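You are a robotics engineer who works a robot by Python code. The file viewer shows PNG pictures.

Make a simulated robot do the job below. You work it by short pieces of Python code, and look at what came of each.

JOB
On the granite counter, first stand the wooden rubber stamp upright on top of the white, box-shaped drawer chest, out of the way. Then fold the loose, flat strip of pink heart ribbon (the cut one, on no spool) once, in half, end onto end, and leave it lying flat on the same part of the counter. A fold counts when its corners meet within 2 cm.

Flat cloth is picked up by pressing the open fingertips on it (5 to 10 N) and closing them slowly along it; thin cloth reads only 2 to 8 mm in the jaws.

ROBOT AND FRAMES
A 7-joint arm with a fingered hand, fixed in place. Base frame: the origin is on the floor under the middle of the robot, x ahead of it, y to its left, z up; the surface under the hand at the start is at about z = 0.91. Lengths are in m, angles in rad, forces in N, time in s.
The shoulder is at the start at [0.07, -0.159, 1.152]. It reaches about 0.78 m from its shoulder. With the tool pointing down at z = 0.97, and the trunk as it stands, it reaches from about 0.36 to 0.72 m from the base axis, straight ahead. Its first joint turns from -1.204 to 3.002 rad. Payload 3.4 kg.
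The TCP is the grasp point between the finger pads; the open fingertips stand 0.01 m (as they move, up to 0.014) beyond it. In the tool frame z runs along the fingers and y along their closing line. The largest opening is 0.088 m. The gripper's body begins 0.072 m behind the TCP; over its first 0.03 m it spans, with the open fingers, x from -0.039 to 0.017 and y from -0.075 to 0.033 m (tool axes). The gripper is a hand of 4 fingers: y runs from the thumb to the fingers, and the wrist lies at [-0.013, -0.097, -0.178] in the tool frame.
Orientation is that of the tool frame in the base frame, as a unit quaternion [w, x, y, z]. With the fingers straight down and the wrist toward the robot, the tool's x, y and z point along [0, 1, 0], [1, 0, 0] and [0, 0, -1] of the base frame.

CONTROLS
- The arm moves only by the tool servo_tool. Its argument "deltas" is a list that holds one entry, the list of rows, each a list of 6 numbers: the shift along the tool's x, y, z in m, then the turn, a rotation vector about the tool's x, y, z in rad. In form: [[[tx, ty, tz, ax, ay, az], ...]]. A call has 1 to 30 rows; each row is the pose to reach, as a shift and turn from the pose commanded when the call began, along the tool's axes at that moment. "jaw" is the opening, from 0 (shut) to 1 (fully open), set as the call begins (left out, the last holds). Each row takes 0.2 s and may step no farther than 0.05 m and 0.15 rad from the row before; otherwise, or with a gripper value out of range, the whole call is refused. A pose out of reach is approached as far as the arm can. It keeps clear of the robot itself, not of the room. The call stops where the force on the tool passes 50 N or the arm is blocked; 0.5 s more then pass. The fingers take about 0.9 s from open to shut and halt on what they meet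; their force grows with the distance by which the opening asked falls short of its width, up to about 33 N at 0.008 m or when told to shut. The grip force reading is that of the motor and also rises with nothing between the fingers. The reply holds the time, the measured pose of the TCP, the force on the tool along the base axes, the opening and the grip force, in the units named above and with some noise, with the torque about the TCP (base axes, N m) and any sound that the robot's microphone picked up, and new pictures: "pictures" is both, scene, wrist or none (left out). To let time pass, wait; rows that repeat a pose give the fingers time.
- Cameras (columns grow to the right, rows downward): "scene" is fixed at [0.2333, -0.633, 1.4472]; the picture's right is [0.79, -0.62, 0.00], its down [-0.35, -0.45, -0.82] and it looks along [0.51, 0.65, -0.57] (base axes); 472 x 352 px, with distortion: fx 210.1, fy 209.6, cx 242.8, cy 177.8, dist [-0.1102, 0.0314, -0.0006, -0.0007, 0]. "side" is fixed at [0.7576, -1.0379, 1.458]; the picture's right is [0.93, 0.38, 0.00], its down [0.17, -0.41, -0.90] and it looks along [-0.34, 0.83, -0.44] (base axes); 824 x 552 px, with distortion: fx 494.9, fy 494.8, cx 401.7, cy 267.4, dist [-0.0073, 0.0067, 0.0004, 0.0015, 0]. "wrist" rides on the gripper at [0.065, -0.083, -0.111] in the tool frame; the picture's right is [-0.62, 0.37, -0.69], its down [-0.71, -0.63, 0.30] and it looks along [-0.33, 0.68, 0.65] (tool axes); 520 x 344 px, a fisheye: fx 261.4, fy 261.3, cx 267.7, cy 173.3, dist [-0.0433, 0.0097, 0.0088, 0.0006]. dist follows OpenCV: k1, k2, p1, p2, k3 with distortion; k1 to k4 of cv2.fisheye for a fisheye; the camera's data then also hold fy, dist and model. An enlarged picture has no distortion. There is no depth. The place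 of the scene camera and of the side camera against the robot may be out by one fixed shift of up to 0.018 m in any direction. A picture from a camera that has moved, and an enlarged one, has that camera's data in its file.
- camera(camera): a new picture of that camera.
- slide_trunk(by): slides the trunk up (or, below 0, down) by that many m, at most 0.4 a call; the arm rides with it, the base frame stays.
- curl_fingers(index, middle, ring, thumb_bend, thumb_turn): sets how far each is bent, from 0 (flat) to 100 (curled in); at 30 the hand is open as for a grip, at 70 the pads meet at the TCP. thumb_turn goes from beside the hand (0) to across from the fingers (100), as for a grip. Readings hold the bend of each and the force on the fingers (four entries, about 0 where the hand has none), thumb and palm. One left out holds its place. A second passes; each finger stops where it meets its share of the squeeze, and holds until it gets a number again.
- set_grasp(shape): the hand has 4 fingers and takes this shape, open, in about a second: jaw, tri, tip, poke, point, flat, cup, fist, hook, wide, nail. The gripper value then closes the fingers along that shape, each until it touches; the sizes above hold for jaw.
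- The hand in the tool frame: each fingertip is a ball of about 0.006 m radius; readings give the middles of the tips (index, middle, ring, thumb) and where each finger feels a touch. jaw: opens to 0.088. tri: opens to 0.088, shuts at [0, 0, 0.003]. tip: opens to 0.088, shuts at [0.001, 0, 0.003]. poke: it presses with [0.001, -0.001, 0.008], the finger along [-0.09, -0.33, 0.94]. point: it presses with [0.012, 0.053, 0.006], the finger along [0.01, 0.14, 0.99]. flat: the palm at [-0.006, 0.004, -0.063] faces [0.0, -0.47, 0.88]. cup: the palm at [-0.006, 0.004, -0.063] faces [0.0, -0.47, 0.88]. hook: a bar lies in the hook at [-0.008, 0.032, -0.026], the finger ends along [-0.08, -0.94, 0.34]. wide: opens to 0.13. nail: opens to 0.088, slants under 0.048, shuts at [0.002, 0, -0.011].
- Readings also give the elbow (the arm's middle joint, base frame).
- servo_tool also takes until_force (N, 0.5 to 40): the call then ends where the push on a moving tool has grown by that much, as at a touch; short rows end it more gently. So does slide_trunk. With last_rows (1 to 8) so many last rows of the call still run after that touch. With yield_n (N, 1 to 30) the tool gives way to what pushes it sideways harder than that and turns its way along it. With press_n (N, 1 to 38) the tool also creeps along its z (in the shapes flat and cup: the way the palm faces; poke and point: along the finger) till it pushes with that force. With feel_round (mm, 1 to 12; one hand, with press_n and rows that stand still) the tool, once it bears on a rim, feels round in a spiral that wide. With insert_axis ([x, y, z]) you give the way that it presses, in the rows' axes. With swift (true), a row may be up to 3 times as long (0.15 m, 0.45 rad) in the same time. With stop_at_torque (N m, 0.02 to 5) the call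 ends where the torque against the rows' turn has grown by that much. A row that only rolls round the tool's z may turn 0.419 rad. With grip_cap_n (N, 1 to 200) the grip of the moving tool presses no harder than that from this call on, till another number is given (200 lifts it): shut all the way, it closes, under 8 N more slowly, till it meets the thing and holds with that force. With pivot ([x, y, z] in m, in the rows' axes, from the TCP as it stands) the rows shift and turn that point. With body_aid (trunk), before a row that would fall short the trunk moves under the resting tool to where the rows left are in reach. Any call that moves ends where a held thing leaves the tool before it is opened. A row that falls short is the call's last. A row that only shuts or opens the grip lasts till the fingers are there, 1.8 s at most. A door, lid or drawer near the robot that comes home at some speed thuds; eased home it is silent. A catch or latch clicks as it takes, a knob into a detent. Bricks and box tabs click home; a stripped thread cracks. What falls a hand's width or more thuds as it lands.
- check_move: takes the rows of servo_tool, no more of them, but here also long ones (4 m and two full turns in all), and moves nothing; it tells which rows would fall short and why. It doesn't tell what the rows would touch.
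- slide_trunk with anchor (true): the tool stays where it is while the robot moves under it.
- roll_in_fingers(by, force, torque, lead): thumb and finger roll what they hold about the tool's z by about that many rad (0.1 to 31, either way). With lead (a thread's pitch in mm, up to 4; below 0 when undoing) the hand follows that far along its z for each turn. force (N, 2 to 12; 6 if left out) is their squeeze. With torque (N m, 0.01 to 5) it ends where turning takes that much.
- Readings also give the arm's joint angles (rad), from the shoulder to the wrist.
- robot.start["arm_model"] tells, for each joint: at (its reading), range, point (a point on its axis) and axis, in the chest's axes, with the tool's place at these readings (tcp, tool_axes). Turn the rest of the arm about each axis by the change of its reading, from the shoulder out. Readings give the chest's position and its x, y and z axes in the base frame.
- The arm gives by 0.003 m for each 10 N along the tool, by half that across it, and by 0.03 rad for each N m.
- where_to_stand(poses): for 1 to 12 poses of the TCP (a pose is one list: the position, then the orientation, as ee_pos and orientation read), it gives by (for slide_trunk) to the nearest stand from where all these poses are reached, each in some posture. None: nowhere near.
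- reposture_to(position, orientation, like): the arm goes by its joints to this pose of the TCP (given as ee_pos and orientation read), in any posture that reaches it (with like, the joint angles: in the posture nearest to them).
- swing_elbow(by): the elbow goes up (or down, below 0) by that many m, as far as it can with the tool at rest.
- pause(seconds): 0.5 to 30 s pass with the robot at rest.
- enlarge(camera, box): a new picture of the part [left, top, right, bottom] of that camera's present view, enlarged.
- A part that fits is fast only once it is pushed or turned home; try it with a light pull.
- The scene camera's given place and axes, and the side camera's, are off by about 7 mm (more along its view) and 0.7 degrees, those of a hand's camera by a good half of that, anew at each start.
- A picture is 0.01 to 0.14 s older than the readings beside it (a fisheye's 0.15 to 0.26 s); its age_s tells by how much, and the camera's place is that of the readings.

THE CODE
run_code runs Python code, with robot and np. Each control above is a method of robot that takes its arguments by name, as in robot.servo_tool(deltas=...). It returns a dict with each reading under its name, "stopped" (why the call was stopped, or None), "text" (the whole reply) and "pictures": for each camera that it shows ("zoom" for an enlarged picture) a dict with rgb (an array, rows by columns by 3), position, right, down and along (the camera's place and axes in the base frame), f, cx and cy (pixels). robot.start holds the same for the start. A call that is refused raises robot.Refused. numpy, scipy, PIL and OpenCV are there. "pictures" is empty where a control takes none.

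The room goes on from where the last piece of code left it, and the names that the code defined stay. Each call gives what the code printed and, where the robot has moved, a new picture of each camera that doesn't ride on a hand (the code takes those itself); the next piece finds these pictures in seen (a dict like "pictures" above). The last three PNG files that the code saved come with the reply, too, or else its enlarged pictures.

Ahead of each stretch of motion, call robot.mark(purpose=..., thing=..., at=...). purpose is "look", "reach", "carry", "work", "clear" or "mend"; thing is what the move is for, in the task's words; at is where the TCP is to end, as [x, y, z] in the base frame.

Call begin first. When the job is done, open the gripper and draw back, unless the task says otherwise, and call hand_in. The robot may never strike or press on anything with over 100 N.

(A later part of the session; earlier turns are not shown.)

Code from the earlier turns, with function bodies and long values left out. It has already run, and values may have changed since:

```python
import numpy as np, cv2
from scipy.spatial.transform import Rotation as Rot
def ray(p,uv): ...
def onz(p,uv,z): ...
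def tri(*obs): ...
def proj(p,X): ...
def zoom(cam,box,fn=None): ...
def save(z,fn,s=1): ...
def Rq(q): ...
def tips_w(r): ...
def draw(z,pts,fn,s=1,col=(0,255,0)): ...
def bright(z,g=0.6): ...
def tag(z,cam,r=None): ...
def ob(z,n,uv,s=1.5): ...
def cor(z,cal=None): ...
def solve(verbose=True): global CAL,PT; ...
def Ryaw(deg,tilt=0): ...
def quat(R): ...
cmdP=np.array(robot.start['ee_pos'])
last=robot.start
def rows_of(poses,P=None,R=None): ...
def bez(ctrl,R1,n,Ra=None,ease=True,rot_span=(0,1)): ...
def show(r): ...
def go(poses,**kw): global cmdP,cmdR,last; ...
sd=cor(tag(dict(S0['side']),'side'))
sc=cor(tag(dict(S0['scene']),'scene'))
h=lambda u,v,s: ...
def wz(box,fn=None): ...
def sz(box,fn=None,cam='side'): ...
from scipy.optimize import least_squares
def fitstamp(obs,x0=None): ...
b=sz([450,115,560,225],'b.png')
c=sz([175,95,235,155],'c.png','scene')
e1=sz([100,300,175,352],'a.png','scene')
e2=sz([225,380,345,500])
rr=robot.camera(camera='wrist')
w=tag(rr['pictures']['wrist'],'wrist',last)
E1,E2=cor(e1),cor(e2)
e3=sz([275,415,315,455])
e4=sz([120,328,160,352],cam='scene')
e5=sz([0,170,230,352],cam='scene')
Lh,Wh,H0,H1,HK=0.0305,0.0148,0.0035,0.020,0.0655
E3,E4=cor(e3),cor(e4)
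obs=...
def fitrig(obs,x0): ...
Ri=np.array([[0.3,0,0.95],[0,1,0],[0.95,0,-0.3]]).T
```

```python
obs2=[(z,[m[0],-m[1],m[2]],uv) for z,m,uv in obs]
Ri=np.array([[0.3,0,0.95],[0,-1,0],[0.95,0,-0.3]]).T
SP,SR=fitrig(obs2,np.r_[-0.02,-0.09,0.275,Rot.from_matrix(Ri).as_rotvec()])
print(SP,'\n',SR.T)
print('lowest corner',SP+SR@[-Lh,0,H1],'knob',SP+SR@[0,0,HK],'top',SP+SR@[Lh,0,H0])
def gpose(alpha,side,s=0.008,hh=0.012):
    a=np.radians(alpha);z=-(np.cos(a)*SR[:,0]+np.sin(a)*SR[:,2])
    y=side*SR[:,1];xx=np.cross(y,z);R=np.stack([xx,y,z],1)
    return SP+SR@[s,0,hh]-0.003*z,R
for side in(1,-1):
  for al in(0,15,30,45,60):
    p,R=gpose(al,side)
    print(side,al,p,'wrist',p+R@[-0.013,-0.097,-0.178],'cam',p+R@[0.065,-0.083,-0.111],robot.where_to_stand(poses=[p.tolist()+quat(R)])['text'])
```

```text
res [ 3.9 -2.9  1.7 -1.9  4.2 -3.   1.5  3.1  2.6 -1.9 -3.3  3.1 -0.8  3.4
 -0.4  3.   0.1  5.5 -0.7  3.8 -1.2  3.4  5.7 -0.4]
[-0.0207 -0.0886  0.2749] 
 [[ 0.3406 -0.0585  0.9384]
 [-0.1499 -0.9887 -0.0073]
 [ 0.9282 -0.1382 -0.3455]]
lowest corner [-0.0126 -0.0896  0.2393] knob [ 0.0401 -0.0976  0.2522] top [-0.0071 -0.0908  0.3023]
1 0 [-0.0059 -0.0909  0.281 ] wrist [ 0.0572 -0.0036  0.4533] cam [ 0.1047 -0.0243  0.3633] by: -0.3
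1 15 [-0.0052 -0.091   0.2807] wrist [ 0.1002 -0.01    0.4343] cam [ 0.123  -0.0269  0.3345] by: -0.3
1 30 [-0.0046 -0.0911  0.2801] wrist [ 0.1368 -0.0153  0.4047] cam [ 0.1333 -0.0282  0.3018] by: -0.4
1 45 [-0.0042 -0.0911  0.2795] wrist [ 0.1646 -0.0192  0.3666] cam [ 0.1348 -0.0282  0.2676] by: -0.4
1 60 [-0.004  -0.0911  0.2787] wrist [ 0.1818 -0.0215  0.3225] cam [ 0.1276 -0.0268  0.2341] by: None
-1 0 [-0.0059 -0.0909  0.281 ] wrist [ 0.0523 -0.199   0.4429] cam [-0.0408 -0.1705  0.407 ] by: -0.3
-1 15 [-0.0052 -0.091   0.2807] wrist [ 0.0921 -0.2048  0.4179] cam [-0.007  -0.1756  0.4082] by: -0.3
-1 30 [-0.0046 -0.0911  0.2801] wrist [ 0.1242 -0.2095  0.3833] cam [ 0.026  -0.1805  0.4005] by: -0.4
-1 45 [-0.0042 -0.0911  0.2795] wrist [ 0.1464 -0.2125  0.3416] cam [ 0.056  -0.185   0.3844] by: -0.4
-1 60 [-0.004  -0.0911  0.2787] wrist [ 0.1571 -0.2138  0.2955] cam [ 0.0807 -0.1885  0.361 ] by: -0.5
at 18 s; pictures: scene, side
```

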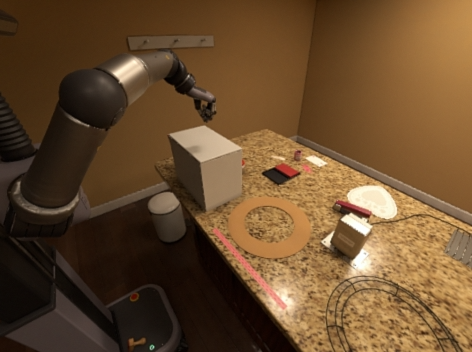

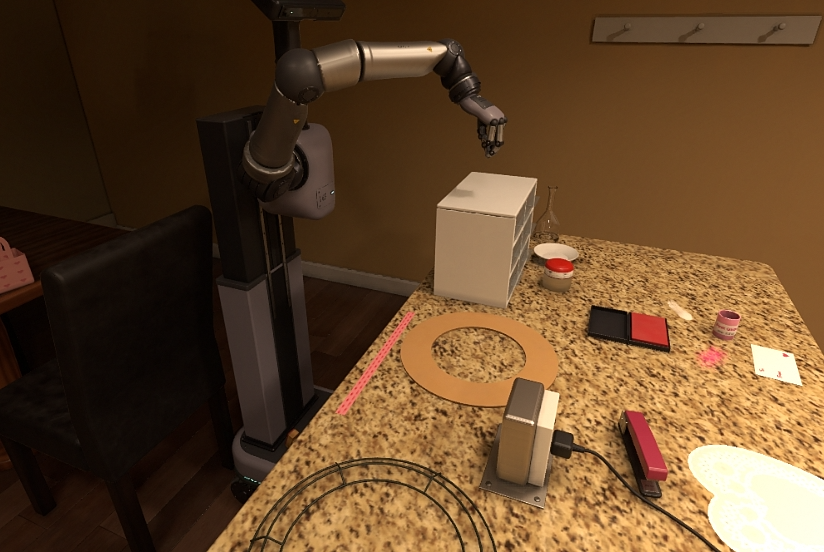

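```python
AM=robot.start['arm_model'];Q0=np.array(AM['at']);RNG=np.array(AM['range'])
APT=np.array(AM['point']);AAX=np.array(AM['axis']);AAX/=np.linalg.norm(AAX,axis=1)[:,None]
TA=np.array(AM['tool_axes']).T;u_,_,v_=np.linalg.svd(TA);TA=u_@v_
def fk(q,cz=1.152):
    R=np.eye(3);t=np.array([0.001,-0.001,cz]);pts=[]
    for i in range(7):
        pts.append(R@APT[i]+t)
        Ri=Rot.from_rotvec(AAX[i]*(q[i]-Q0[i])).as_matrix()
        t=t+R@(APT[i]-Ri@APT[i]);R=R@Ri
    return R@np.array(AM['tcp'])+t,R@TA,np.array(pts)
p,R,pts=fk(last['joint angles']);print(p,last['ee_pos'],pts[3],last['elbow'],Rot.from_matrix(R.T@Rq(last['orientation'])).magnitude())
def ik(P,R,q0,cz=1.152,w=0.01):
    def f(q):
        p,r,_=fk(q,cz);return np.r_[(p-P)*5,Rot.from_matrix(r.T@R).as_rotvec(),w*(q-q0)]
    s=least_squares(f,np.clip(q0,RNG[:,0]+1e-3,RNG[:,1]-1e-3),bounds=(RNG[:,0],RNG[:,1]));return s.x,np.linalg.norm(s.fun[:6])
print('chair feet',[onz(sd,uv,0) for uv in[(236,482),(40,512),(135,552)]])
print('chair top',[onz(sd,uv,z) for uv in[(207,207),(45,268)] for z in(0.85,0.95)])
print('cabinet foot',[onz(sc,uv,0) for uv in[(191,240),(232,304)]],'bin',onz(sc,(172,240),0))
rng=np.random.default_rng(0)
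for al,cz in((45,0.752),(50,0.752),(45,0.70)):
    P,R=gpose(al,-1,s=0.017);sol=[]
    for k in range(40):
        q,e=ik(P,R,rng.uniform(RNG[:,0],RNG[:,1]),cz,0.002)
        if e<0.003: sol.append((q,fk(q,cz)[2][3]))
    print(al,cz,P)
    for q,e in sorted(sol,key=lambda s:s[0][0]):print(q.round(2),e.round(2))
```

```text
[ 0.5356 -0.03    1.2115] [0.5366, -0.0316, 1.2103] [ 0.2367 -0.2393  1.3646] [0.2367, -0.2382, 1.3659] 0.0020209048797221836
chair feet [array([-0.2584, -0.1208,  0.    ]), array([-0.7856, -0.4633,  0.    ]), array([-0.3778, -0.4475,  0.    ])]
chair top [array([-0.5584,  0.2867,  0.85  ]), array([-0.3411,  0.0671,  0.95  ]), array([-0.622 , -0.2787,  0.85  ]), array([-0.3942, -0.4044,  0.95  ])]
cabinet foot [array([0.5724, 0.5331, 0.    ]), array([ 0.5481, -0.1103,  0.    ])] bin [0.4394 0.6286 0.    ]
45 0.752 [-0.0011 -0.0916  0.2879]
[-0.42  0.86  2.39  1.74 -1.44 -1.26 -0.95] [ 0.01 -0.36  0.56]
[-0.42  0.86  2.39  1.74  1.7   1.26  2.19] [ 0.01 -0.36  0.56]
[-0.21  0.96  2.1   1.74 -1.29 -1.11 -0.98] [ 0.05 -0.37  0.57]
[ 0.2   1.02  1.56  1.74 -1.03 -0.9  -1.09] [ 0.1  -0.38  0.59]
[ 0.27  1.02  1.47  1.74 -0.99 -0.87 -1.11] [ 0.11 -0.38  0.59]
[ 0.38  1.01  1.33  1.74 -0.91 -0.83 -1.16] [ 0.13 -0.38  0.59]
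[ 0.43  1.    1.27  1.74 -0.87 -0.81 -1.18] [ 0.13 -0.38  0.59]
[0.83 0.84 0.71 1.74 2.78 0.64 1.62] [ 0.2  -0.35  0.6 ]
[0.86 0.81 0.66 1.74 2.85 0.63 1.57] [ 0.21 -0.35  0.6 ]
[ 0.93  0.74  0.54  1.74 -0.11 -0.62 -1.71] [ 0.23 -0.34  0.6 ]
[ 0.98  0.68  0.45  1.74  0.06 -0.62 -1.84] [ 0.24 -0.32  0.61]
[ 1.    0.63  0.4   1.74  0.16 -0.62 -1.92] [ 0.25 -0.32  0.61]
[ 1.01  0.63  0.39  1.74  0.19 -0.62 -1.93] [ 0.25 -0.31  0.61]
[ 1.03  0.58  0.34  1.74 -2.86  0.63  1.14] [ 0.26 -0.31  0.61]
[ 1.03  0.58  0.34  1.74 -2.86  0.63  1.14] [ 0.26 -0.31  0.61]
[ 1.05  0.5   0.26  1.74  0.45 -0.66 -2.13] [ 0.27 -0.29  0.61]
[ 1.08 -0.   -0.17  1.74 -1.95  1.02  0.57] [ 0.3  -0.16  0.6 ]
[ 1.08  0.41  0.17  1.74 -2.51  0.71  0.89] [ 0.29 -0.27  0.61]
[ 1.09  0.06 -0.12  1.74 -2.01  0.97  0.6 ] [ 0.3  -0.18  0.6 ]
[ 1.09  0.08 -0.1   1.74  1.11 -0.95 -2.53] [ 0.3  -0.18  0.6 ]
[ 2.5   2.56 -0.34  1.74  1.42  1.57  2.19] [-0.05 -0.3   0.54]
[ 2.51  2.53 -0.37  1.74  1.45  1.55  2.19] [-0.05 -0.31  0.55]
[ 2.54  2.47 -0.44  1.74  1.5   1.48  2.2 ] [-0.04 -0.32  0.55]
[ 2.76  2.25 -0.81  1.74 -1.41 -1.22 -0.96] [ 0.02 -0.36  0.57]
[ 2.78  2.25 -0.83  1.74  1.75  1.21  2.18] [ 0.02 -0.36  0.57]
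[ 2.81  2.23 -0.88  1.74 -1.37 -1.19 -0.96] [ 0.03 -0.37  0.57]
[ 2.97  2.17 -1.1   1.74 -1.26 -1.08 -0.99] [ 0.05 -0.38  0.57]
50 0.752 [-0.001  -0.0917  0.2877]
[-0.17  0.92  2.07  1.66 -1.23 -1.18 -0.98] [ 0.05 -0.37  0.56]
[ 0.44  0.95  1.25  1.66 -0.78 -0.89 -1.2 ] [ 0.14 -0.37  0.58]
[0.45 0.95 1.23 1.66 2.37 0.88 1.94] [ 0.14 -0.37  0.58]
[ 0.55  0.93  1.09  1.66 -0.67 -0.84 -1.27] [ 0.16 -0.37  0.59]
[0.57 0.92 1.06 1.66 2.49 0.83 1.86] [ 0.16 -0.37  0.59]
[ 0.59  0.91  1.04  1.66 -0.63 -0.82 -1.29] [ 0.16 -0.37  0.59]
[0.67 0.88 0.92 1.66 2.62 0.79 1.78] [ 0.18 -0.36  0.59]
[ 0.68  0.88  0.91  1.66 -0.52 -0.79 -1.37] [ 0.18 -0.36  0.59]
[0.74 0.84 0.81 1.66 2.73 0.76 1.71] [ 0.19 -0.35  0.59]
[0.76 0.83 0.79 1.66 2.75 0.76 1.69] [ 0.2  -0.35  0.59]
[0.78 0.82 0.76 1.66 2.78 0.75 1.66] [ 0.2  -0.35  0.59]
[ 0.78  0.81  0.75  1.66 -0.35 -0.75 -1.48] [ 0.2  -0.35  0.59]
[0.82 0.79 0.7  1.66 2.86 0.74 1.61] [ 0.21 -0.34  0.59]
[0.82 0.79 0.7  1.66 2.86 0.74 1.61] [ 0.21 -0.34  0.59]
[0.82 0.79 0.7  1.66 2.86 0.74 1.61] [ 0.21 -0.34  0.59]
[ 0.95  0.64  0.45  1.66  0.08 -0.72 -1.79] [ 0.24 -0.31  0.6 ]
[ 0.95 -0.28 -0.44  1.66 -1.72  1.36  0.61] [ 0.28 -0.09  0.57]
[ 0.97  0.59  0.39  1.66  0.19 -0.73 -1.87] [ 0.25 -0.3   0.6 ]
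[ 1.01 -0.12 -0.28  1.66 -1.89  1.19  0.65] [ 0.29 -0.13  0.58]
[ 1.03 -0.06 -0.23  1.66 -1.95  1.14  0.67] [ 0.3  -0.15  0.58]
[ 1.04  0.36  0.15  1.66 -2.53  0.82  0.98] [ 0.28 -0.25  0.6 ]
[ 1.05  0.1  -0.08  1.66 -2.15  1.    0.76] [ 0.3  -0.19  0.59]
[ 1.06  0.22  0.02  1.66 -2.31  0.91  0.84] [ 0.29 -0.22  0.59]
[ 2.56  2.57 -0.38  1.66  1.47  1.61  2.21] [-0.04 -0.3   0.54]
[ 2.56  2.56 -0.38  1.66 -1.67 -1.61 -0.93] [-0.04 -0.3   0.54]
[ 2.56  2.56 -0.38  1.66  1.48  1.61  2.21] [-0.04 -0.3   0.54]
[ 2.58  2.52 -0.44  1.66 -1.62 -1.57 -0.93] [-0.03 -0.31  0.54]
[ 2.63  2.45 -0.54  1.66  1.59  1.49  2.22] [-0.02 -0.33  0.54]
[ 2.97  2.22 -1.07  1.66 -1.23 -1.18 -0.98] [ 0.05 -0.37  0.56]
45 0.7 [-0.0011 -0.0916  0.2879]
[-0.59  0.93  2.57  1.98  1.67  1.29  2.31] [-0.01 -0.37  0.54]
[-0.22  1.12  2.09  1.98  1.87  1.05  2.26] [ 0.05 -0.4   0.56]
[-0.11  1.14  1.96  1.98  1.92  1.    2.24] [ 0.07 -0.4   0.56]
[ 0.37  1.16  1.39  1.98 -1.03 -0.83 -1.01] [ 0.12 -0.4   0.57]
[0.42 1.16 1.34 1.98 2.13 0.81 2.12] [ 0.12 -0.4   0.57]
[0.61 1.13 1.12 1.98 2.24 0.75 2.06] [ 0.14 -0.4   0.58]
[ 0.65  1.12  1.07  1.98 -0.88 -0.73 -1.1 ] [ 0.15 -0.4   0.58]
[ 0.74  1.09  0.96  1.98 -0.81 -0.7  -1.15] [ 0.16 -0.4   0.58]
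[ 0.76  1.09  0.94  1.98 -0.79 -0.69 -1.16] [ 0.16 -0.4   0.58]
[1.08 0.87 0.49 1.98 2.86 0.55 1.59] [ 0.23 -0.36  0.59]
[1.08 0.87 0.49 1.98 2.86 0.55 1.59] [ 0.23 -0.36  0.59]
[ 1.09 -0.4  -0.47  1.98 -1.6   1.39  0.39] [ 0.29 -0.06  0.56]
[ 1.09 -0.4  -0.47  1.98 -1.6   1.39  0.39] [ 0.29 -0.06  0.56]
[ 1.1   0.85  0.45  1.98 -0.21 -0.54 -1.61] [ 0.23 -0.36  0.59]
[ 1.15 -0.29 -0.38  1.98 -1.69  1.27  0.4 ] [ 0.31 -0.09  0.56]
[ 1.17 -0.24 -0.33  1.98  1.42 -1.22 -2.73] [ 0.31 -0.1   0.57]
[ 1.21  0.64  0.25  1.98 -2.86  0.55  1.13] [ 0.27 -0.32  0.59]
[ 1.22  0.58  0.2   1.98  0.42 -0.57 -2.13] [ 0.28 -0.31  0.59]
[ 1.23  0.55  0.18  1.98  0.48 -0.58 -2.17] [ 0.29 -0.3   0.59]
[ 1.24  0.03 -0.15  1.98 -1.95  0.96  0.49] [ 0.33 -0.17  0.58]
[ 1.24  0.09 -0.12  1.98 -2.    0.91  0.52] [ 0.33 -0.19  0.58]
[ 1.25  0.14 -0.09  1.98  1.08 -0.87 -2.6 ] [ 0.32 -0.2   0.59]
[ 1.25  0.42  0.08  1.98  0.72 -0.66 -2.35] [ 0.31 -0.27  0.59]
[ 1.25  0.4   0.07  1.98  0.74 -0.67 -2.37] [ 0.31 -0.27  0.59]
[ 1.26  0.27 -0.01  1.98  0.94 -0.77 -2.51] [ 0.32 -0.23  0.59]
[ 2.36  2.55 -0.21  1.98  1.42  1.65  2.3 ] [-0.07 -0.31  0.51]
[ 2.46  2.31 -0.43  1.98 -1.55 -1.41 -0.82] [-0.03 -0.36  0.53]
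[ 2.7   2.11 -0.77  1.98  1.76  1.17  2.29] [ 0.02 -0.39  0.55]
at 18 s; pictures: none, as the robot has not moved
```

```python
HS=[([0,0.05,0],.012),([0,-0.05,0],.012),([0,0,0],.02),([-0.01,0.04,-0.04],.028),([0,-0.045,-0.05],.02),([-0.01,-0.01,-0.08],.035),([-0.01,-0.06,-0.12],.042),([0.065,-0.083,-0.111],.025),([-0.013,-0.097,-0.178],.055)]
def boxd(P,lo,hi):
    d=np.maximum(np.array(lo)-P,P-np.array(hi));return np.linalg.norm(np.maximum(d,0),axis=-1)+np.minimum(d.max(-1),0)
def clear(q,cz=1.152,extra=()):
    p,R,pts=fk(q,cz);hs=HS+list(extra)
    P=np.array([p+R@np.array(a) for a,_ in hs]+[pts[3]+t*(pts[5]-pts[3]) for t in(0,.33,.66)]);rad=np.array([b for _,b in hs]+[.06,.05,.05])
    return np.array([(boxd(P,lo,hi)-rad).min() for lo,hi in[((0.403,-1.5,0),(1.3,0.55,0.915)),((0.455,-0.125,0.9),(0.63,0.147,1.121)),((-0.22,-0.14,0),(-0.055,0.14,1.25)),((-0.06,-0.09,cz-0.15),(0.14,0.09,cz+0.45)),((0.67,-0.59,0.9),(0.8,-0.46,1.06))]])
def plan(qa,qb,N=9,cz=1.152,marg=(0.07,0.06,0.06,0.07,0.05),via=None,extra=()):
    qa=np.array(qa);qb=np.array(qb);t=np.linspace(0,1,N+2)[1:-1,None]
    X0=qa+(qb-qa)*t
    if via is not None:X0=X0+np.array(via)*np.sin(np.pi*t)
    W=np.array([1.3,1.3,1,1,.7,.7,.5])
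    def f(x):
        Q=np.vstack([qa,x.reshape(N,7),qb]);Pp=np.array([fk(q,cz)[0] for q in Q])
        return np.r_[(np.diff(Q,axis=0)*W).ravel(),(np.diff(Q,2,axis=0)*W*2).ravel(),(np.diff(Pp,axis=0)*5).ravel(),(np.diff(Pp,2,axis=0)*12).ravel(),np.ravel([25*np.maximum(np.array(marg)-clear(q,cz,extra),0) for q in Q[1:-1]])]
    lo=np.tile(RNG[:,0]+.15,N);hi=np.tile(RNG[:,1]-.2,N)
    s=least_squares(f,np.clip(X0.ravel(),lo+1e-3,hi-1e-3),bounds=(lo,hi),max_nfev=18)
    return np.vstack([qa,s.x.reshape(N,7),qb])
PG,RG=gpose(47,-1,s=0.017)
PRE=PG-0.075*RG[:,2]+[0,0,0.02];print(PG,PRE,RG.T)
qpre,e=ik(PRE,RG,np.array([0.6,1.0,1.2,1.8,-0.85,-0.8,-1.2]),0.752,0.001);print(qpre,e,fk(qpre,0.752)[2][3],clear(qpre,0.752))
import time;t0=time.time()
QP=plan(last['joint angles'],qpre,via=[0,0.5,0,0.4,0,0,0]);print(time.time()-t0)
for q in QP:print(q.round(2),fk(q)[0].round(3),fk(q)[2][3].round(2),clear(q).round(3))
```

```text
[-0.0011 -0.0917  0.2878] [ 0.0673 -0.1022  0.3369] [[-0.3839  0.0514  0.9219]
 [ 0.1499  0.9887  0.0073]
 [-0.9111  0.141  -0.3873]]
[ 0.6889  1.0802  1.2067  1.8309 -0.7863 -0.949  -1.068 ] 2.48495896490734e-07 [ 0.1616 -0.3931  0.6263] [0.1281 0.4225 0.1023 0.1696 0.5213]
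9.005157470703125
[ 2.53  0.38  1.03  1.52 -1.31 -1.31  1.36] [ 0.536 -0.03   1.212] [ 0.24 -0.24  1.36] [0.277 0.071 0.269 0.118 0.43 ]
[ 2.47  0.59  1.2   1.68 -1.18 -1.26  0.95] [ 0.479 -0.018  1.207] [ 0.23 -0.29  1.34] [0.272 0.066 0.277 0.146 0.462]
[ 2.37  0.77  1.35  1.85 -1.04 -1.2   0.57] [ 0.423 -0.012  1.194] [ 0.23 -0.33  1.31] [0.259 0.055 0.288 0.16  0.461]
[ 2.23  0.91  1.43  2.01 -0.89 -1.14  0.26] [ 0.368 -0.01   1.16 ] [ 0.23 -0.36  1.27] [0.227 0.056 0.299 0.136 0.44 ]
[ 2.05  1.02  1.46  2.16 -0.77 -1.08  0.01] [ 0.32  -0.015  1.109] [ 0.22 -0.38  1.23] [0.191 0.07  0.309 0.115 0.417]
[ 1.82  1.11  1.42  2.27 -0.7  -1.04 -0.19] [ 0.274 -0.022  1.05 ] [ 0.22 -0.4   1.19] [0.156 0.059 0.297 0.103 0.394]
[ 1.58  1.18  1.34  2.31 -0.69 -1.   -0.39] [ 0.229 -0.032  0.987] [ 0.2  -0.41  1.15] [0.128 0.057 0.263 0.07  0.384]
[ 1.33  1.21  1.25  2.29 -0.72 -0.96 -0.57] [ 0.184 -0.044  0.924] [ 0.19 -0.41  1.11] [0.068 0.089 0.218 0.069 0.397]
[ 1.09  1.2   1.19  2.19 -0.74 -0.94 -0.75] [ 0.14  -0.059  0.861] [ 0.18 -0.41  1.09] [0.065 0.129 0.174 0.07  0.416]
[ 0.88  1.15  1.18  2.03 -0.77 -0.94 -0.91] [ 0.103 -0.08   0.799] [ 0.17 -0.4   1.06] [0.097 0.169 0.137 0.111 0.434]
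[ 0.69  1.08  1.21  1.83 -0.79 -0.95 -1.07] [ 0.067 -0.102  0.737] [ 0.16 -0.39  1.03] [0.128 0.222 0.102 0.17  0.453]
at 18 s; pictures: none, as the robot has not moved
```

```python
from scipy.interpolate import CubicSpline
def qrows(Q,n,cz=1.152,ease=True):
    cs=CubicSpline(np.linspace(0,1,len(Q)),Q);u=np.linspace(0,1,200);F=[fk(q,cz)[:2] for q in cs(u)]
    d=[max(np.linalg.norm(F[i+1][0]-F[i][0])/0.05,Rot.from_matrix(F[i][1].T@F[i+1][1]).magnitude()/0.15) for i in range(199)]
    L=np.r_[0,np.cumsum(d)];print('min rows',L[-1])
    t=np.arange(1,n+1)/n;s=(0.7*(1-np.cos(np.pi*t))/2+0.3*t) if ease else t
    return [fk(cs(np.interp(si*L[-1],L,u)),cz)[:2] for si in s]
pd=qrows(QP,30)
print(robot.check_move(deltas=[rows_of(pd)])['text'])
```

```text
min rows 20.001974780679262
every row is in reach
fingertips at the last pose, as now bent (base frame): [[0.061, -0.103, 0.743], [0.068, -0.103, 0.73], [0.122, -0.116, 0.739], [0.064, -0.106, 0.736]]
at 18 s; pictures: scene, side
```

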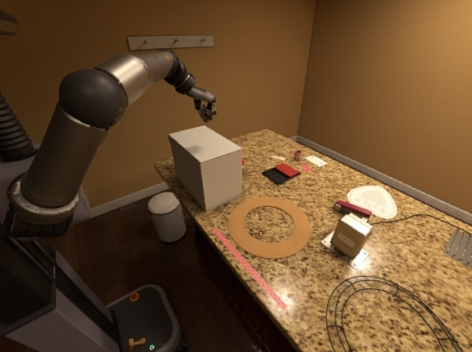

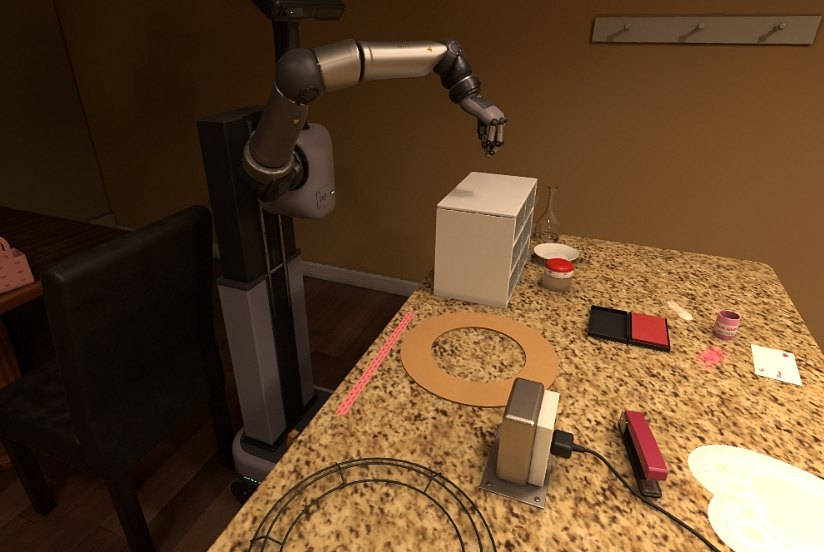

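```python
robot.mark(purpose='mend',thing='fallen wooden rubber stamp',at=PG.tolist())
pd[-1]=(PRE+[0,0,0.4],RG)
r=go(pd,jaw=0.7)
w=tag(robot.camera(camera='wrist')['pictures']['wrist'],'wrist',last);save(bright(w),'c.png',2)
```

```text
clock: 25.4
ee_pos: [0.0674, -0.1023, 0.739]
orientation: [-0.552, 0.06, 0.831, 0.044]
contact_force: [-0.2, 0.3, -0.3]
torque: [0.0, 0.04, 0.0]
opening: 0.0617
grip_force: 0.0
shape: tri
bend: [42.0, 42.0, 95.0, 43.0, 99.0]
finger forces: [0.0, 0.0, 0.0, 0.0, 0.1, 0.0]
fingertips: [[0.0068, 0.0375, 0.004], [-0.0078, 0.037, 0.0021], [-0.021, -0.0055, -0.0469], [-0.0001, -0.0376, 0.002]]
joint angles: [0.923, 1.026, 0.916, 1.847, -0.623, -0.867, -1.173]
elbow: [0.1904, -0.388, 1.0374]
joints allow a turn about the tool's z of: [0.873, -2.443]
trunk travel left (down, up): [-0.775, 0.065]
chest position: [0.0005, -0.0018, 1.1519]
chest axes: [[1.0, 0.0, 0.0], [0.0, 1.0, 0.0014], [0.0, -0.0014, 1.0]]
at 25 s; pictures: scene, side, c.png
```

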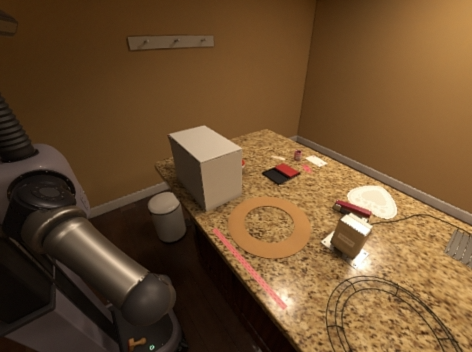

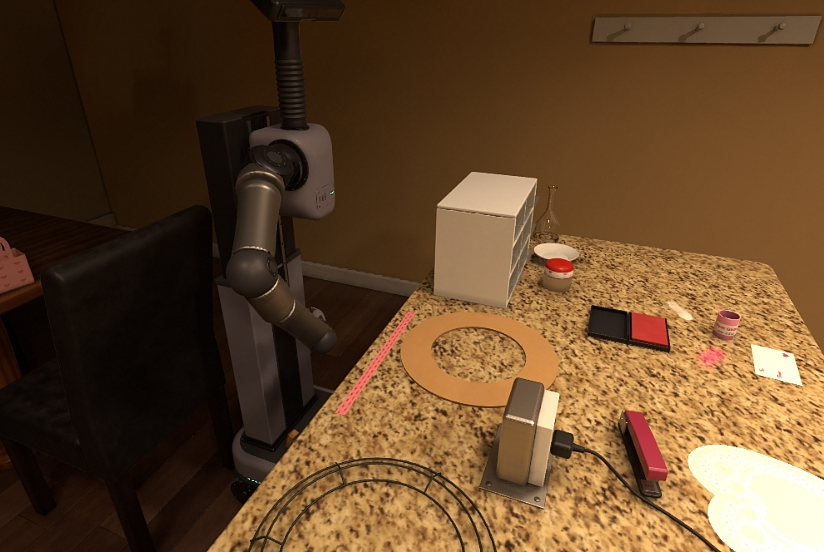

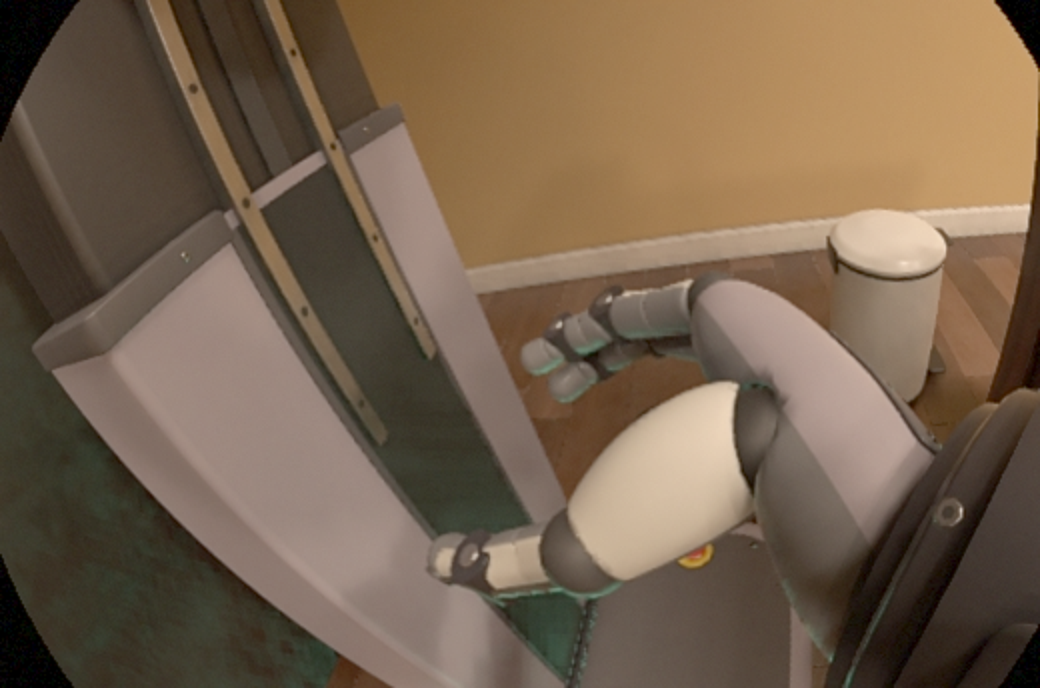

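```python
r=robot.slide_trunk(by=-0.4);last=r;print(r['text'])
cmdP=cmdP+[0,0,-0.4]
w2=tag(robot.camera(camera='wrist')['pictures']['wrist'],'wrist',last)
BOX=np.array([[sx*Lh,sy*Wh,hz] for sx in(1,-1) for sy in(1,-1) for hz in(H0,H1)]+[[0,0,HK]])
pts=np.vstack([SP+BOX@SR.T,tips_w(r)[[0,1,3]]])
uv=proj(cor(w2),SP+SR@[0,0,0.03])[0];print(uv)
f1=wz([110,150,310,344]);draw(cor(bright(f1)),pts,'a.png',2)
f2=sz([255,385,345,465]);draw(cor(bright(f2)),pts,'b.png')
f3=sz([110,310,180,352],cam='scene');draw(cor(bright(f3)),pts,'c.png',2)
```

```text
clock: 30.9
ee_pos: [0.0669, -0.1025, 0.3401]
orientation: [-0.552, 0.06, 0.831, 0.044]
contact_force: [-0.4, -0.5, 0.4]
torque: [0.01, -0.01, -0.01]
opening: 0.0617
grip_force: 0.0
shape: tri
bend: [42.0, 42.0, 95.0, 43.0, 99.0]
finger forces: [0.0, 0.0, 0.0, 0.0, 0.0, 0.1]
fingertips: [[0.0068, 0.0375, 0.004], [-0.0078, 0.037, 0.0021], [-0.021, -0.0055, -0.0469], [-0.0001, -0.0376, 0.002]]
joint angles: [0.892, 1.025, 0.949, 1.831, -0.637, -0.878, -1.168]
elbow: [0.1865, -0.3875, 0.638]
trunk travel left (down, up): [-0.375, 0.465]
chest position: [0.0001, -0.0004, 0.7551]
chest axes: [[1.0, 0.0, 0.0], [0.0, 1.0, 0.0014], [0.0, -0.0014, 1.0]]
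[226.5623 270.7086]
at 31 s; pictures: scene, side, a.png, b.png, c.png
```

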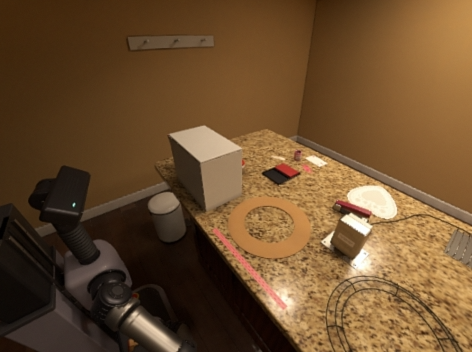

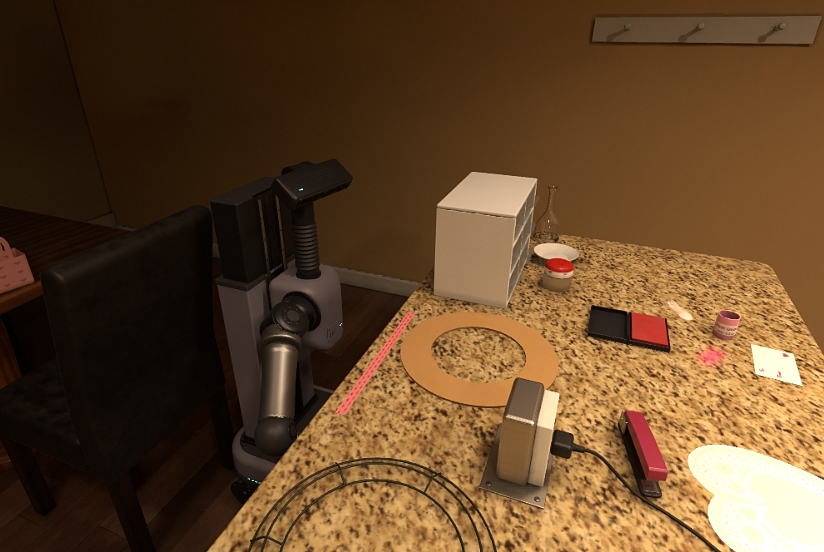

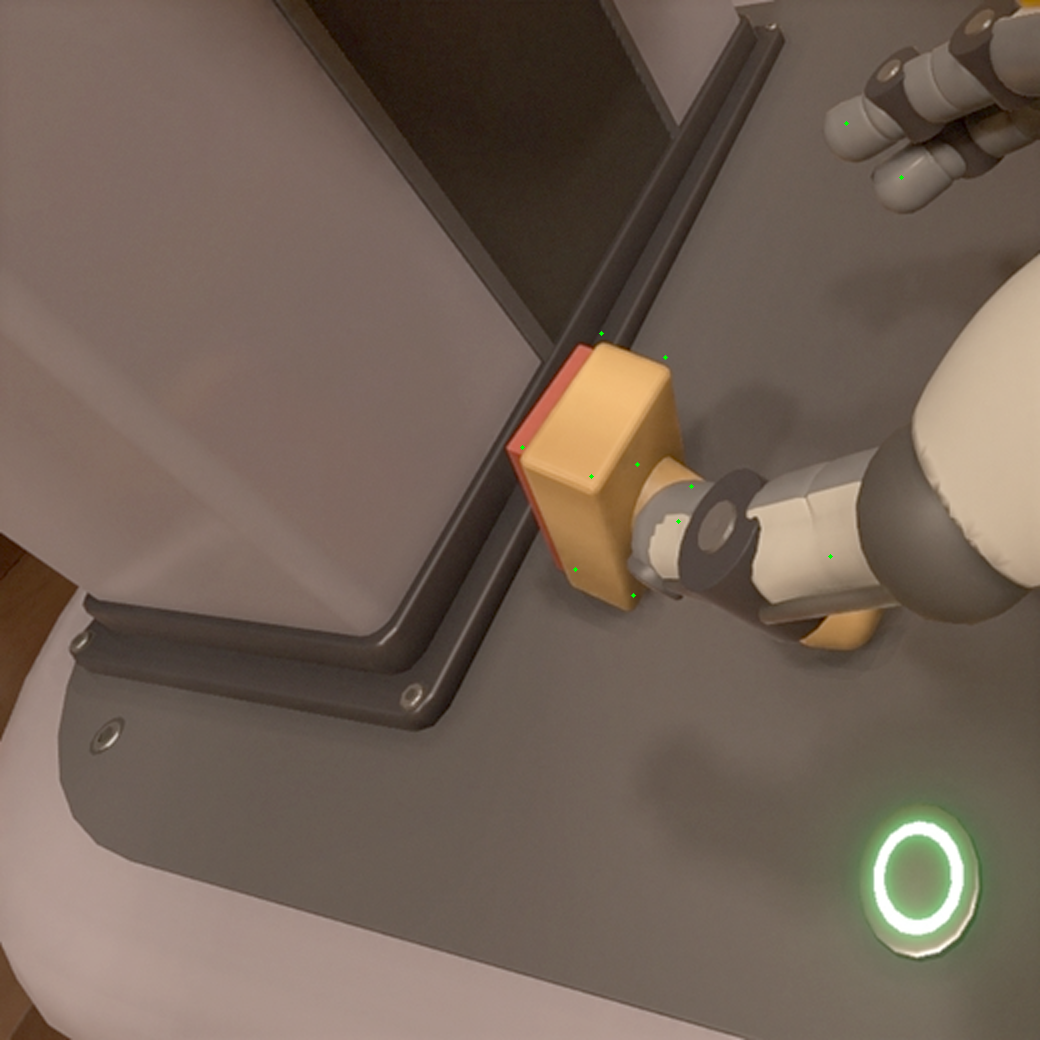

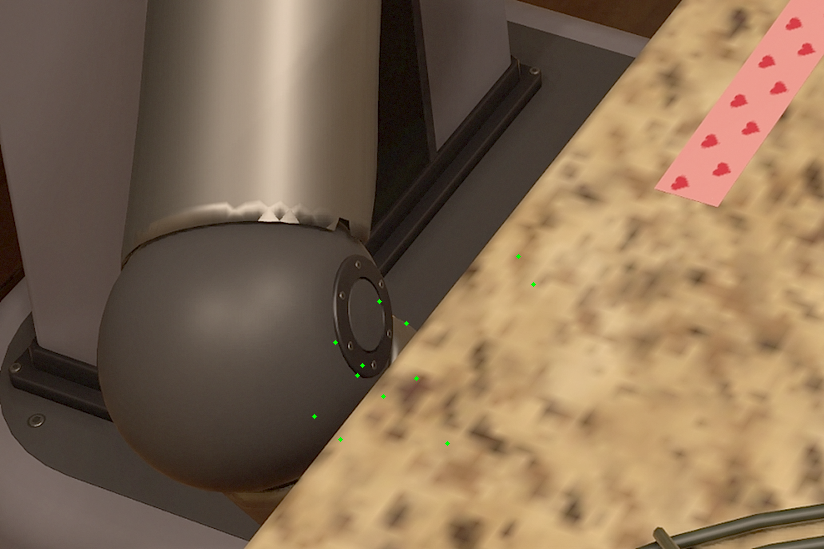

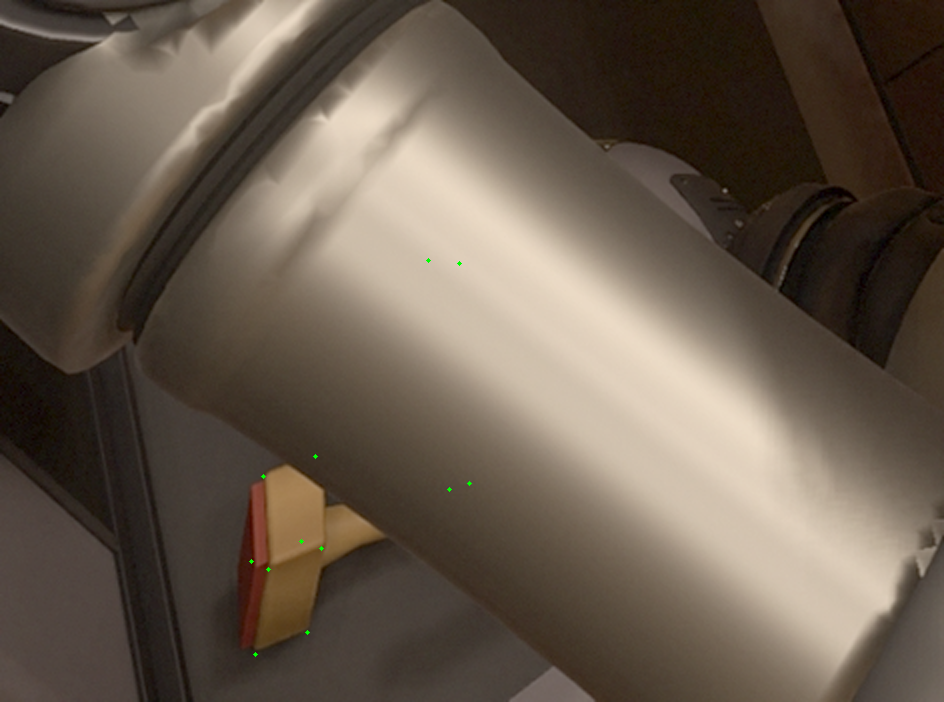

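```python
F1=cor(f1)
ow=[(F1,m,h(*uv,2)) for m,uv in[([Lh,Wh,H0],(521,460)),([Lh,Wh,H1],(594,493)),([Lh,-Wh,H0],(601,342)),([Lh,-Wh,H1],(670,367)),([-Lh,Wh,H0],(572,585)),([-Lh,Wh,H1],(630,611))]]
def fitw(ow,oroom,x0,sw=1.0,sr=3.0,st=0.003):
    def f(x):
        R=Rot.from_rotvec(x[3:6]).as_matrix()
        return np.r_[np.ravel([(proj(z,R@np.array(m)+x[:3])[0]-uv)/sw for z,m,uv in ow]),np.ravel([(proj(z,R@np.array(m)+x[:3]+x[6:])[0]-uv)/sr for z,m,uv in oroom]),x[6:]/st]
    s=least_squares(f,np.r_[x0,0,0,0],x_scale=[.01]*3+[.2]*3+[.01]*3);print('res',s.fun.round(1),'room shift',s.x[6:]);return s.x[:3],Rot.from_rotvec(s.x[3:6]).as_matrix()
SP,SR=fitw(ow,obs2,np.r_[SP,Rot.from_matrix(SR).as_rotvec()]);print(SP,SR.T)
print('lowest corner',SP+SR@[-Lh,0,H1],'knob',SP+SR@[0,0,HK])
PG,RG=gpose(47,-1,s=0.016,hh=0.0118);print(PG,RG.T)
MID=PG-0.028*RG[:,2]+0.004*RG[:,0]
pa=bez([cmdP,PG-0.05*RG[:,2]+0.012*RG[:,0],MID],RG,6)
print(robot.check_move(deltas=[rows_of(pa+[(PG,RG)])])['text'])
for nm,m in(('knob',[0,0,HK]),('neck',[0,0,0.04]),('hbase',[0,0,0.022])):print(nm,RG.T@(SP+SR@m-PG))
```

```text
res [ 0.1  0.4 -0.5 -1.   0.3  0.5 -0.9  0.5  0.1 -0.4  1.   0.1  1.4 -1.
  0.8 -0.7  1.5 -1.1  0.7  0.9 -0.  -0.9 -0.8  1.   0.2  1.   0.2  0.9
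  0.5  1.7 -0.4  1.7 -0.5  1.6  2.   0.1 -1.   1.3 -0.3] room shift [-0.003   0.0038 -0.001 ]
[-0.0175 -0.0931  0.2768] [[ 0.3516 -0.0538  0.9346]
 [-0.1434 -0.9897 -0.003 ]
 [ 0.9251 -0.133  -0.3557]]
lowest corner [-0.0097 -0.0941  0.2412] knob [ 0.0431 -0.1018  0.2535]
[ 0.0018 -0.0959  0.2887] [[-0.3738  0.0514  0.9261]
 [ 0.1434  0.9897  0.003 ]
 [-0.9164  0.1339 -0.3773]]
every row is in reach
fingertips at the last pose, as now bent (base frame): [[0.0, -0.059, 0.295], [0.007, -0.06, 0.283], [0.051, -0.11, 0.289], [-0.006, -0.133, 0.29]]
knob [-0.0483  0.     -0.0254]
neck [-0.0309 -0.     -0.0067]
hbase [-0.0187  0.      0.0065]
at 31 s; pictures: scene, side
```

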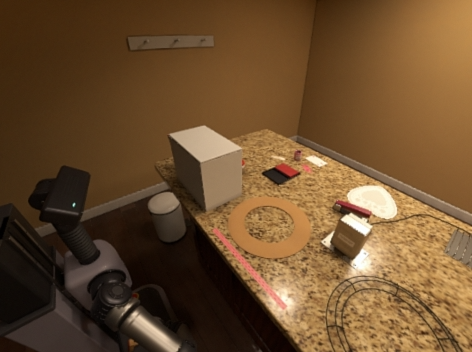

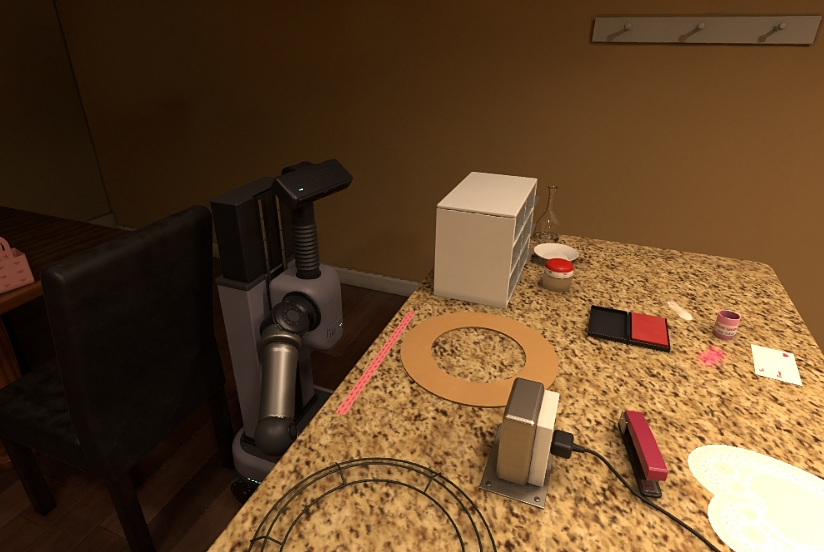

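```python
Pc=np.array([0.5366,-0.0316,1.2103]);Rc=Rq([-0.024,0.82,0.571,0.04])
for n,p,q in[('ring PIP disc',(328,138),(277,114)),('ring DIP disc',(287,107),(236,101)),('ring tip',(298,66),(232,68)),('ring MCP',(356,37),(287,36)),('mid PIP disc',(374,145),(295,107)),('mid DIP disc',(343,189),(270,144)),('thumb IP disc',(307,149),(226,124))]:
    X,e=tri((cor(b),p),(cor(c),q));print(n,Rc.T@(X-Pc),e)
```

```text
ring PIP disc [-0.0292  0.0135 -0.0323] [0.0006, 0.0006]
ring DIP disc [-0.0268 -0.0077 -0.0407] [0.0008, 0.0008]
ring tip [-0.0198 -0.0074 -0.0556] [0.0004, 0.0004]
ring MCP [-0.0245  0.0224 -0.0718] [0.0001, 0.0001]
mid PIP disc [-0.0152  0.0259 -0.0285] [0.0003, 0.0003]
mid DIP disc [-0.0133  0.0107 -0.0077] [0.0, 0.0]
thumb IP disc [-0.0057 -0.012  -0.0186] [0.0001, 0.0001]
at 31 s; pictures: none, as the robot has not moved
```

```python
r=go(pa)
f4=wz([130,130,330,330]);pts=np.vstack([SP+BOX@SR.T,tips_w(r)[[0,1,3]]]);draw(cor(bright(f4)),pts,'a.png',2)
```

```text
clock: 32.6
ee_pos: [0.0252, -0.0986, 0.3052]
orientation: [-0.554, 0.061, 0.829, 0.041]
contact_force: [0.1, -0.9, 0.5]
torque: [-0.01, -0.03, 0.01]
opening: 0.0617
grip_force: 0.1
shape: tri
bend: [42.0, 42.0, 95.0, 43.0, 99.0]
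finger forces: [0.1, 0.0, 0.0, 0.1, 0.1, 0.0]
fingertips: [[0.0068, 0.0375, 0.004], [-0.0078, 0.037, 0.0021], [-0.021, -0.0055, -0.0469], [-0.0001, -0.0376, 0.002]]
joint angles: [0.752, 0.955, 0.939, 1.744, -0.607, -0.798, -1.276]
elbow: [0.1818, -0.3745, 0.6114]
joints allow a turn about the tool's z of: [1.92, -1.222]
trunk travel left (down, up): [-0.375, 0.465]
chest position: [0.0, -0.0003, 0.7551]
chest axes: [[1.0, 0.0, 0.0001], [0.0, 1.0, 0.0014], [-0.0001, -0.0014, 1.0]]
at 33 s; pictures: scene, side, a.png
```

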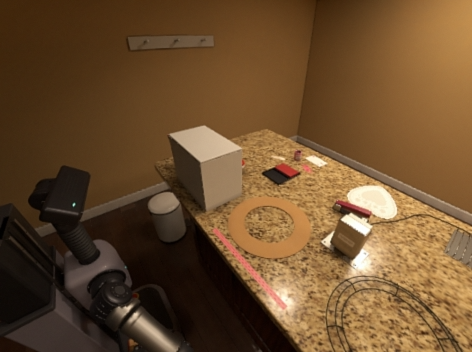

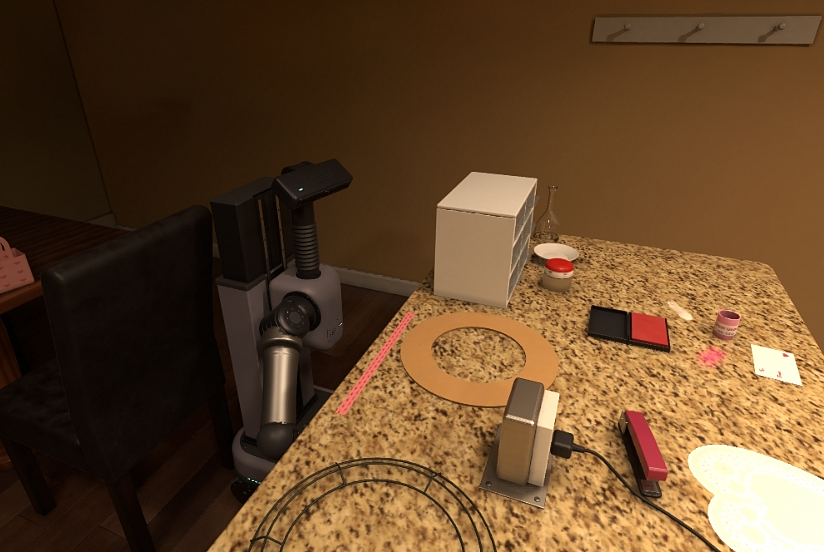

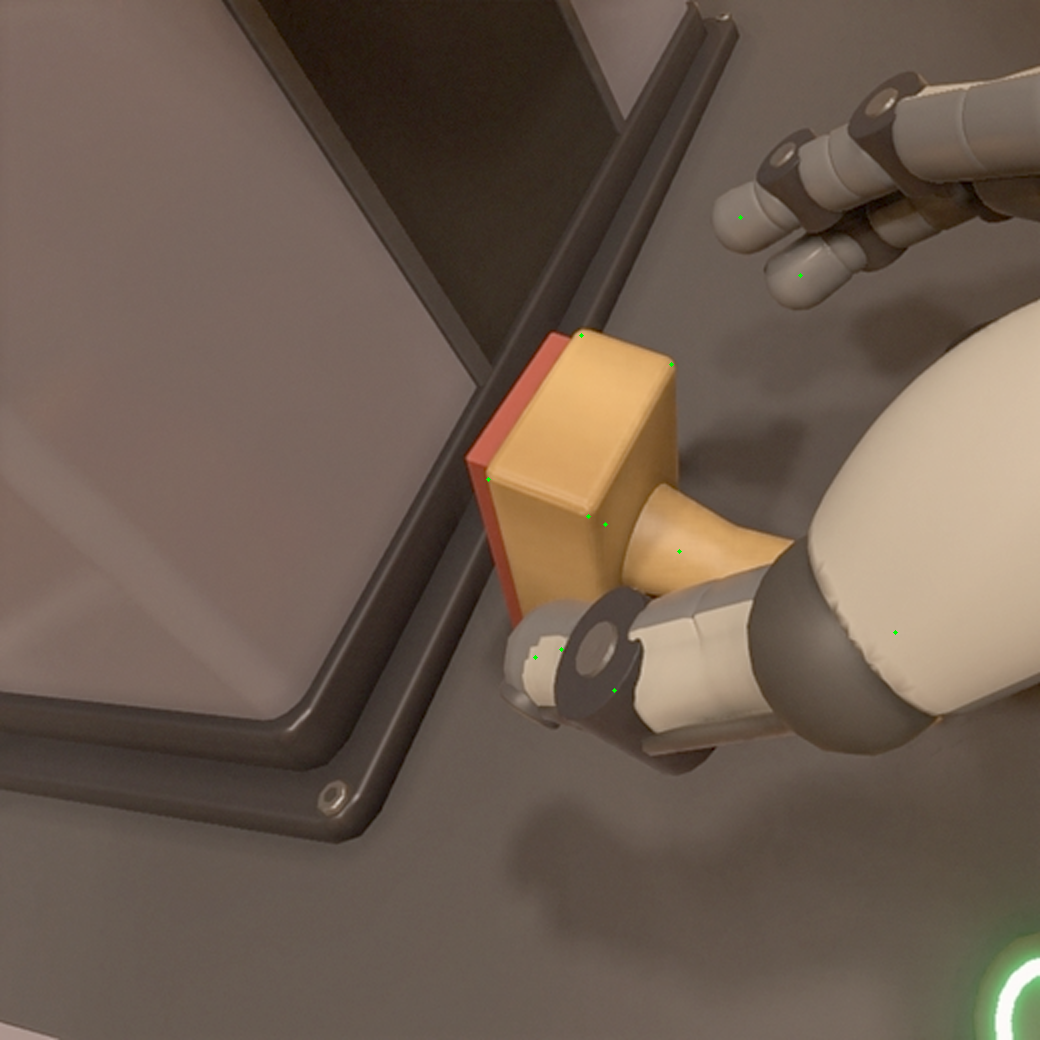

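```python
F4=cor(f4)
ow2=ow+[(F4,m,h(*uv,2)) for m,uv in[([Lh,Wh,H0],(487,473)),([Lh,Wh,H1],(589,513)),([Lh,-Wh,H0],(582,328)),([Lh,-Wh,H1],(676,361))]]
SP,SR=fitw(ow2,obs2,np.r_[SP,Rot.from_matrix(SR).as_rotvec()],sw=1.5);print(SP,SR.T)
PG,RG=gpose(47,-1,s=0.016,hh=0.0118);print(PG)
robot.mark(purpose='mend',thing='fallen wooden rubber stamp',at=PG.tolist())
r=go(bez([cmdP,PG-0.012*RG[:,2]+0.001*RG[:,0],PG],RG,5),jaw=0.55)
f5=wz([130,130,330,330]);pts=np.vstack([SP+BOX@SR.T,tips_w(r)[[0,1,3]]]);draw(cor(bright(f5)),pts,'a.png',2)
print((tips_w(r)-SP)@SR)
```

```text
res [-0.2 -0.2 -0.5 -1.   0.4 -0.4 -0.3 -0.3  0.2 -0.4  0.9  0.1  0.3  0.8
 -0.1  0.2  0.2  0.8 -0.8 -0.2  1.4 -1.   0.6 -0.7  1.5 -1.1  0.6  0.8
  0.1 -1.  -0.7  1.   0.2  1.   0.3  0.9  0.5  1.7 -0.2  1.6 -0.4  1.5
  2.1  0.2 -1.4  1.4 -0.8] room shift [-0.0041  0.0043 -0.0023]
[-0.0162 -0.0937  0.2783] [[ 0.349  -0.0547  0.9355]
 [-0.1484 -0.9889 -0.0025]
 [ 0.9253 -0.1379 -0.3532]]
[ 0.0031 -0.0966  0.2903]
clock: 34.0
ee_pos: [0.0026, -0.0958, 0.2918]
orientation: [-0.554, 0.061, 0.829, 0.041]
contact_force: [-0.7, -0.5, -0.4]
torque: [-0.02, 0.02, -0.02]
opening: 0.0483
grip_force: 0.1
shape: tri
bend: [48.0, 48.0, 95.0, 49.0, 100.0]
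finger forces: [0.0, 0.1, 0.1, 0.1, 0.0, 0.1]
fingertips: [[0.0077, 0.03, 0.0045], [-0.0065, 0.0297, 0.0034], [-0.021, -0.0055, -0.0469], [0.0002, -0.0301, 0.0025]]
joint angles: [0.682, 0.923, 0.941, 1.703, -0.593, -0.759, -1.33]
elbow: [0.1727, -0.3673, 0.6]
joints allow a turn about the tool's z of: [1.92, -0.698]
trunk travel left (down, up): [-0.375, 0.465]
chest position: [0.0, -0.0003, 0.7551]
chest axes: [[1.0, 0.0, 0.0001], [0.0, 1.0, 0.0014], [-0.0001, -0.0014, 1.0]]
[[ 0.0217 -0.0308  0.0043]
 [ 0.0121 -0.0305  0.0149]
 [ 0.036   0.0046  0.0615]
 [ 0.0178  0.0293  0.011 ]]
at 34 s; pictures: scene, side, a.png
```

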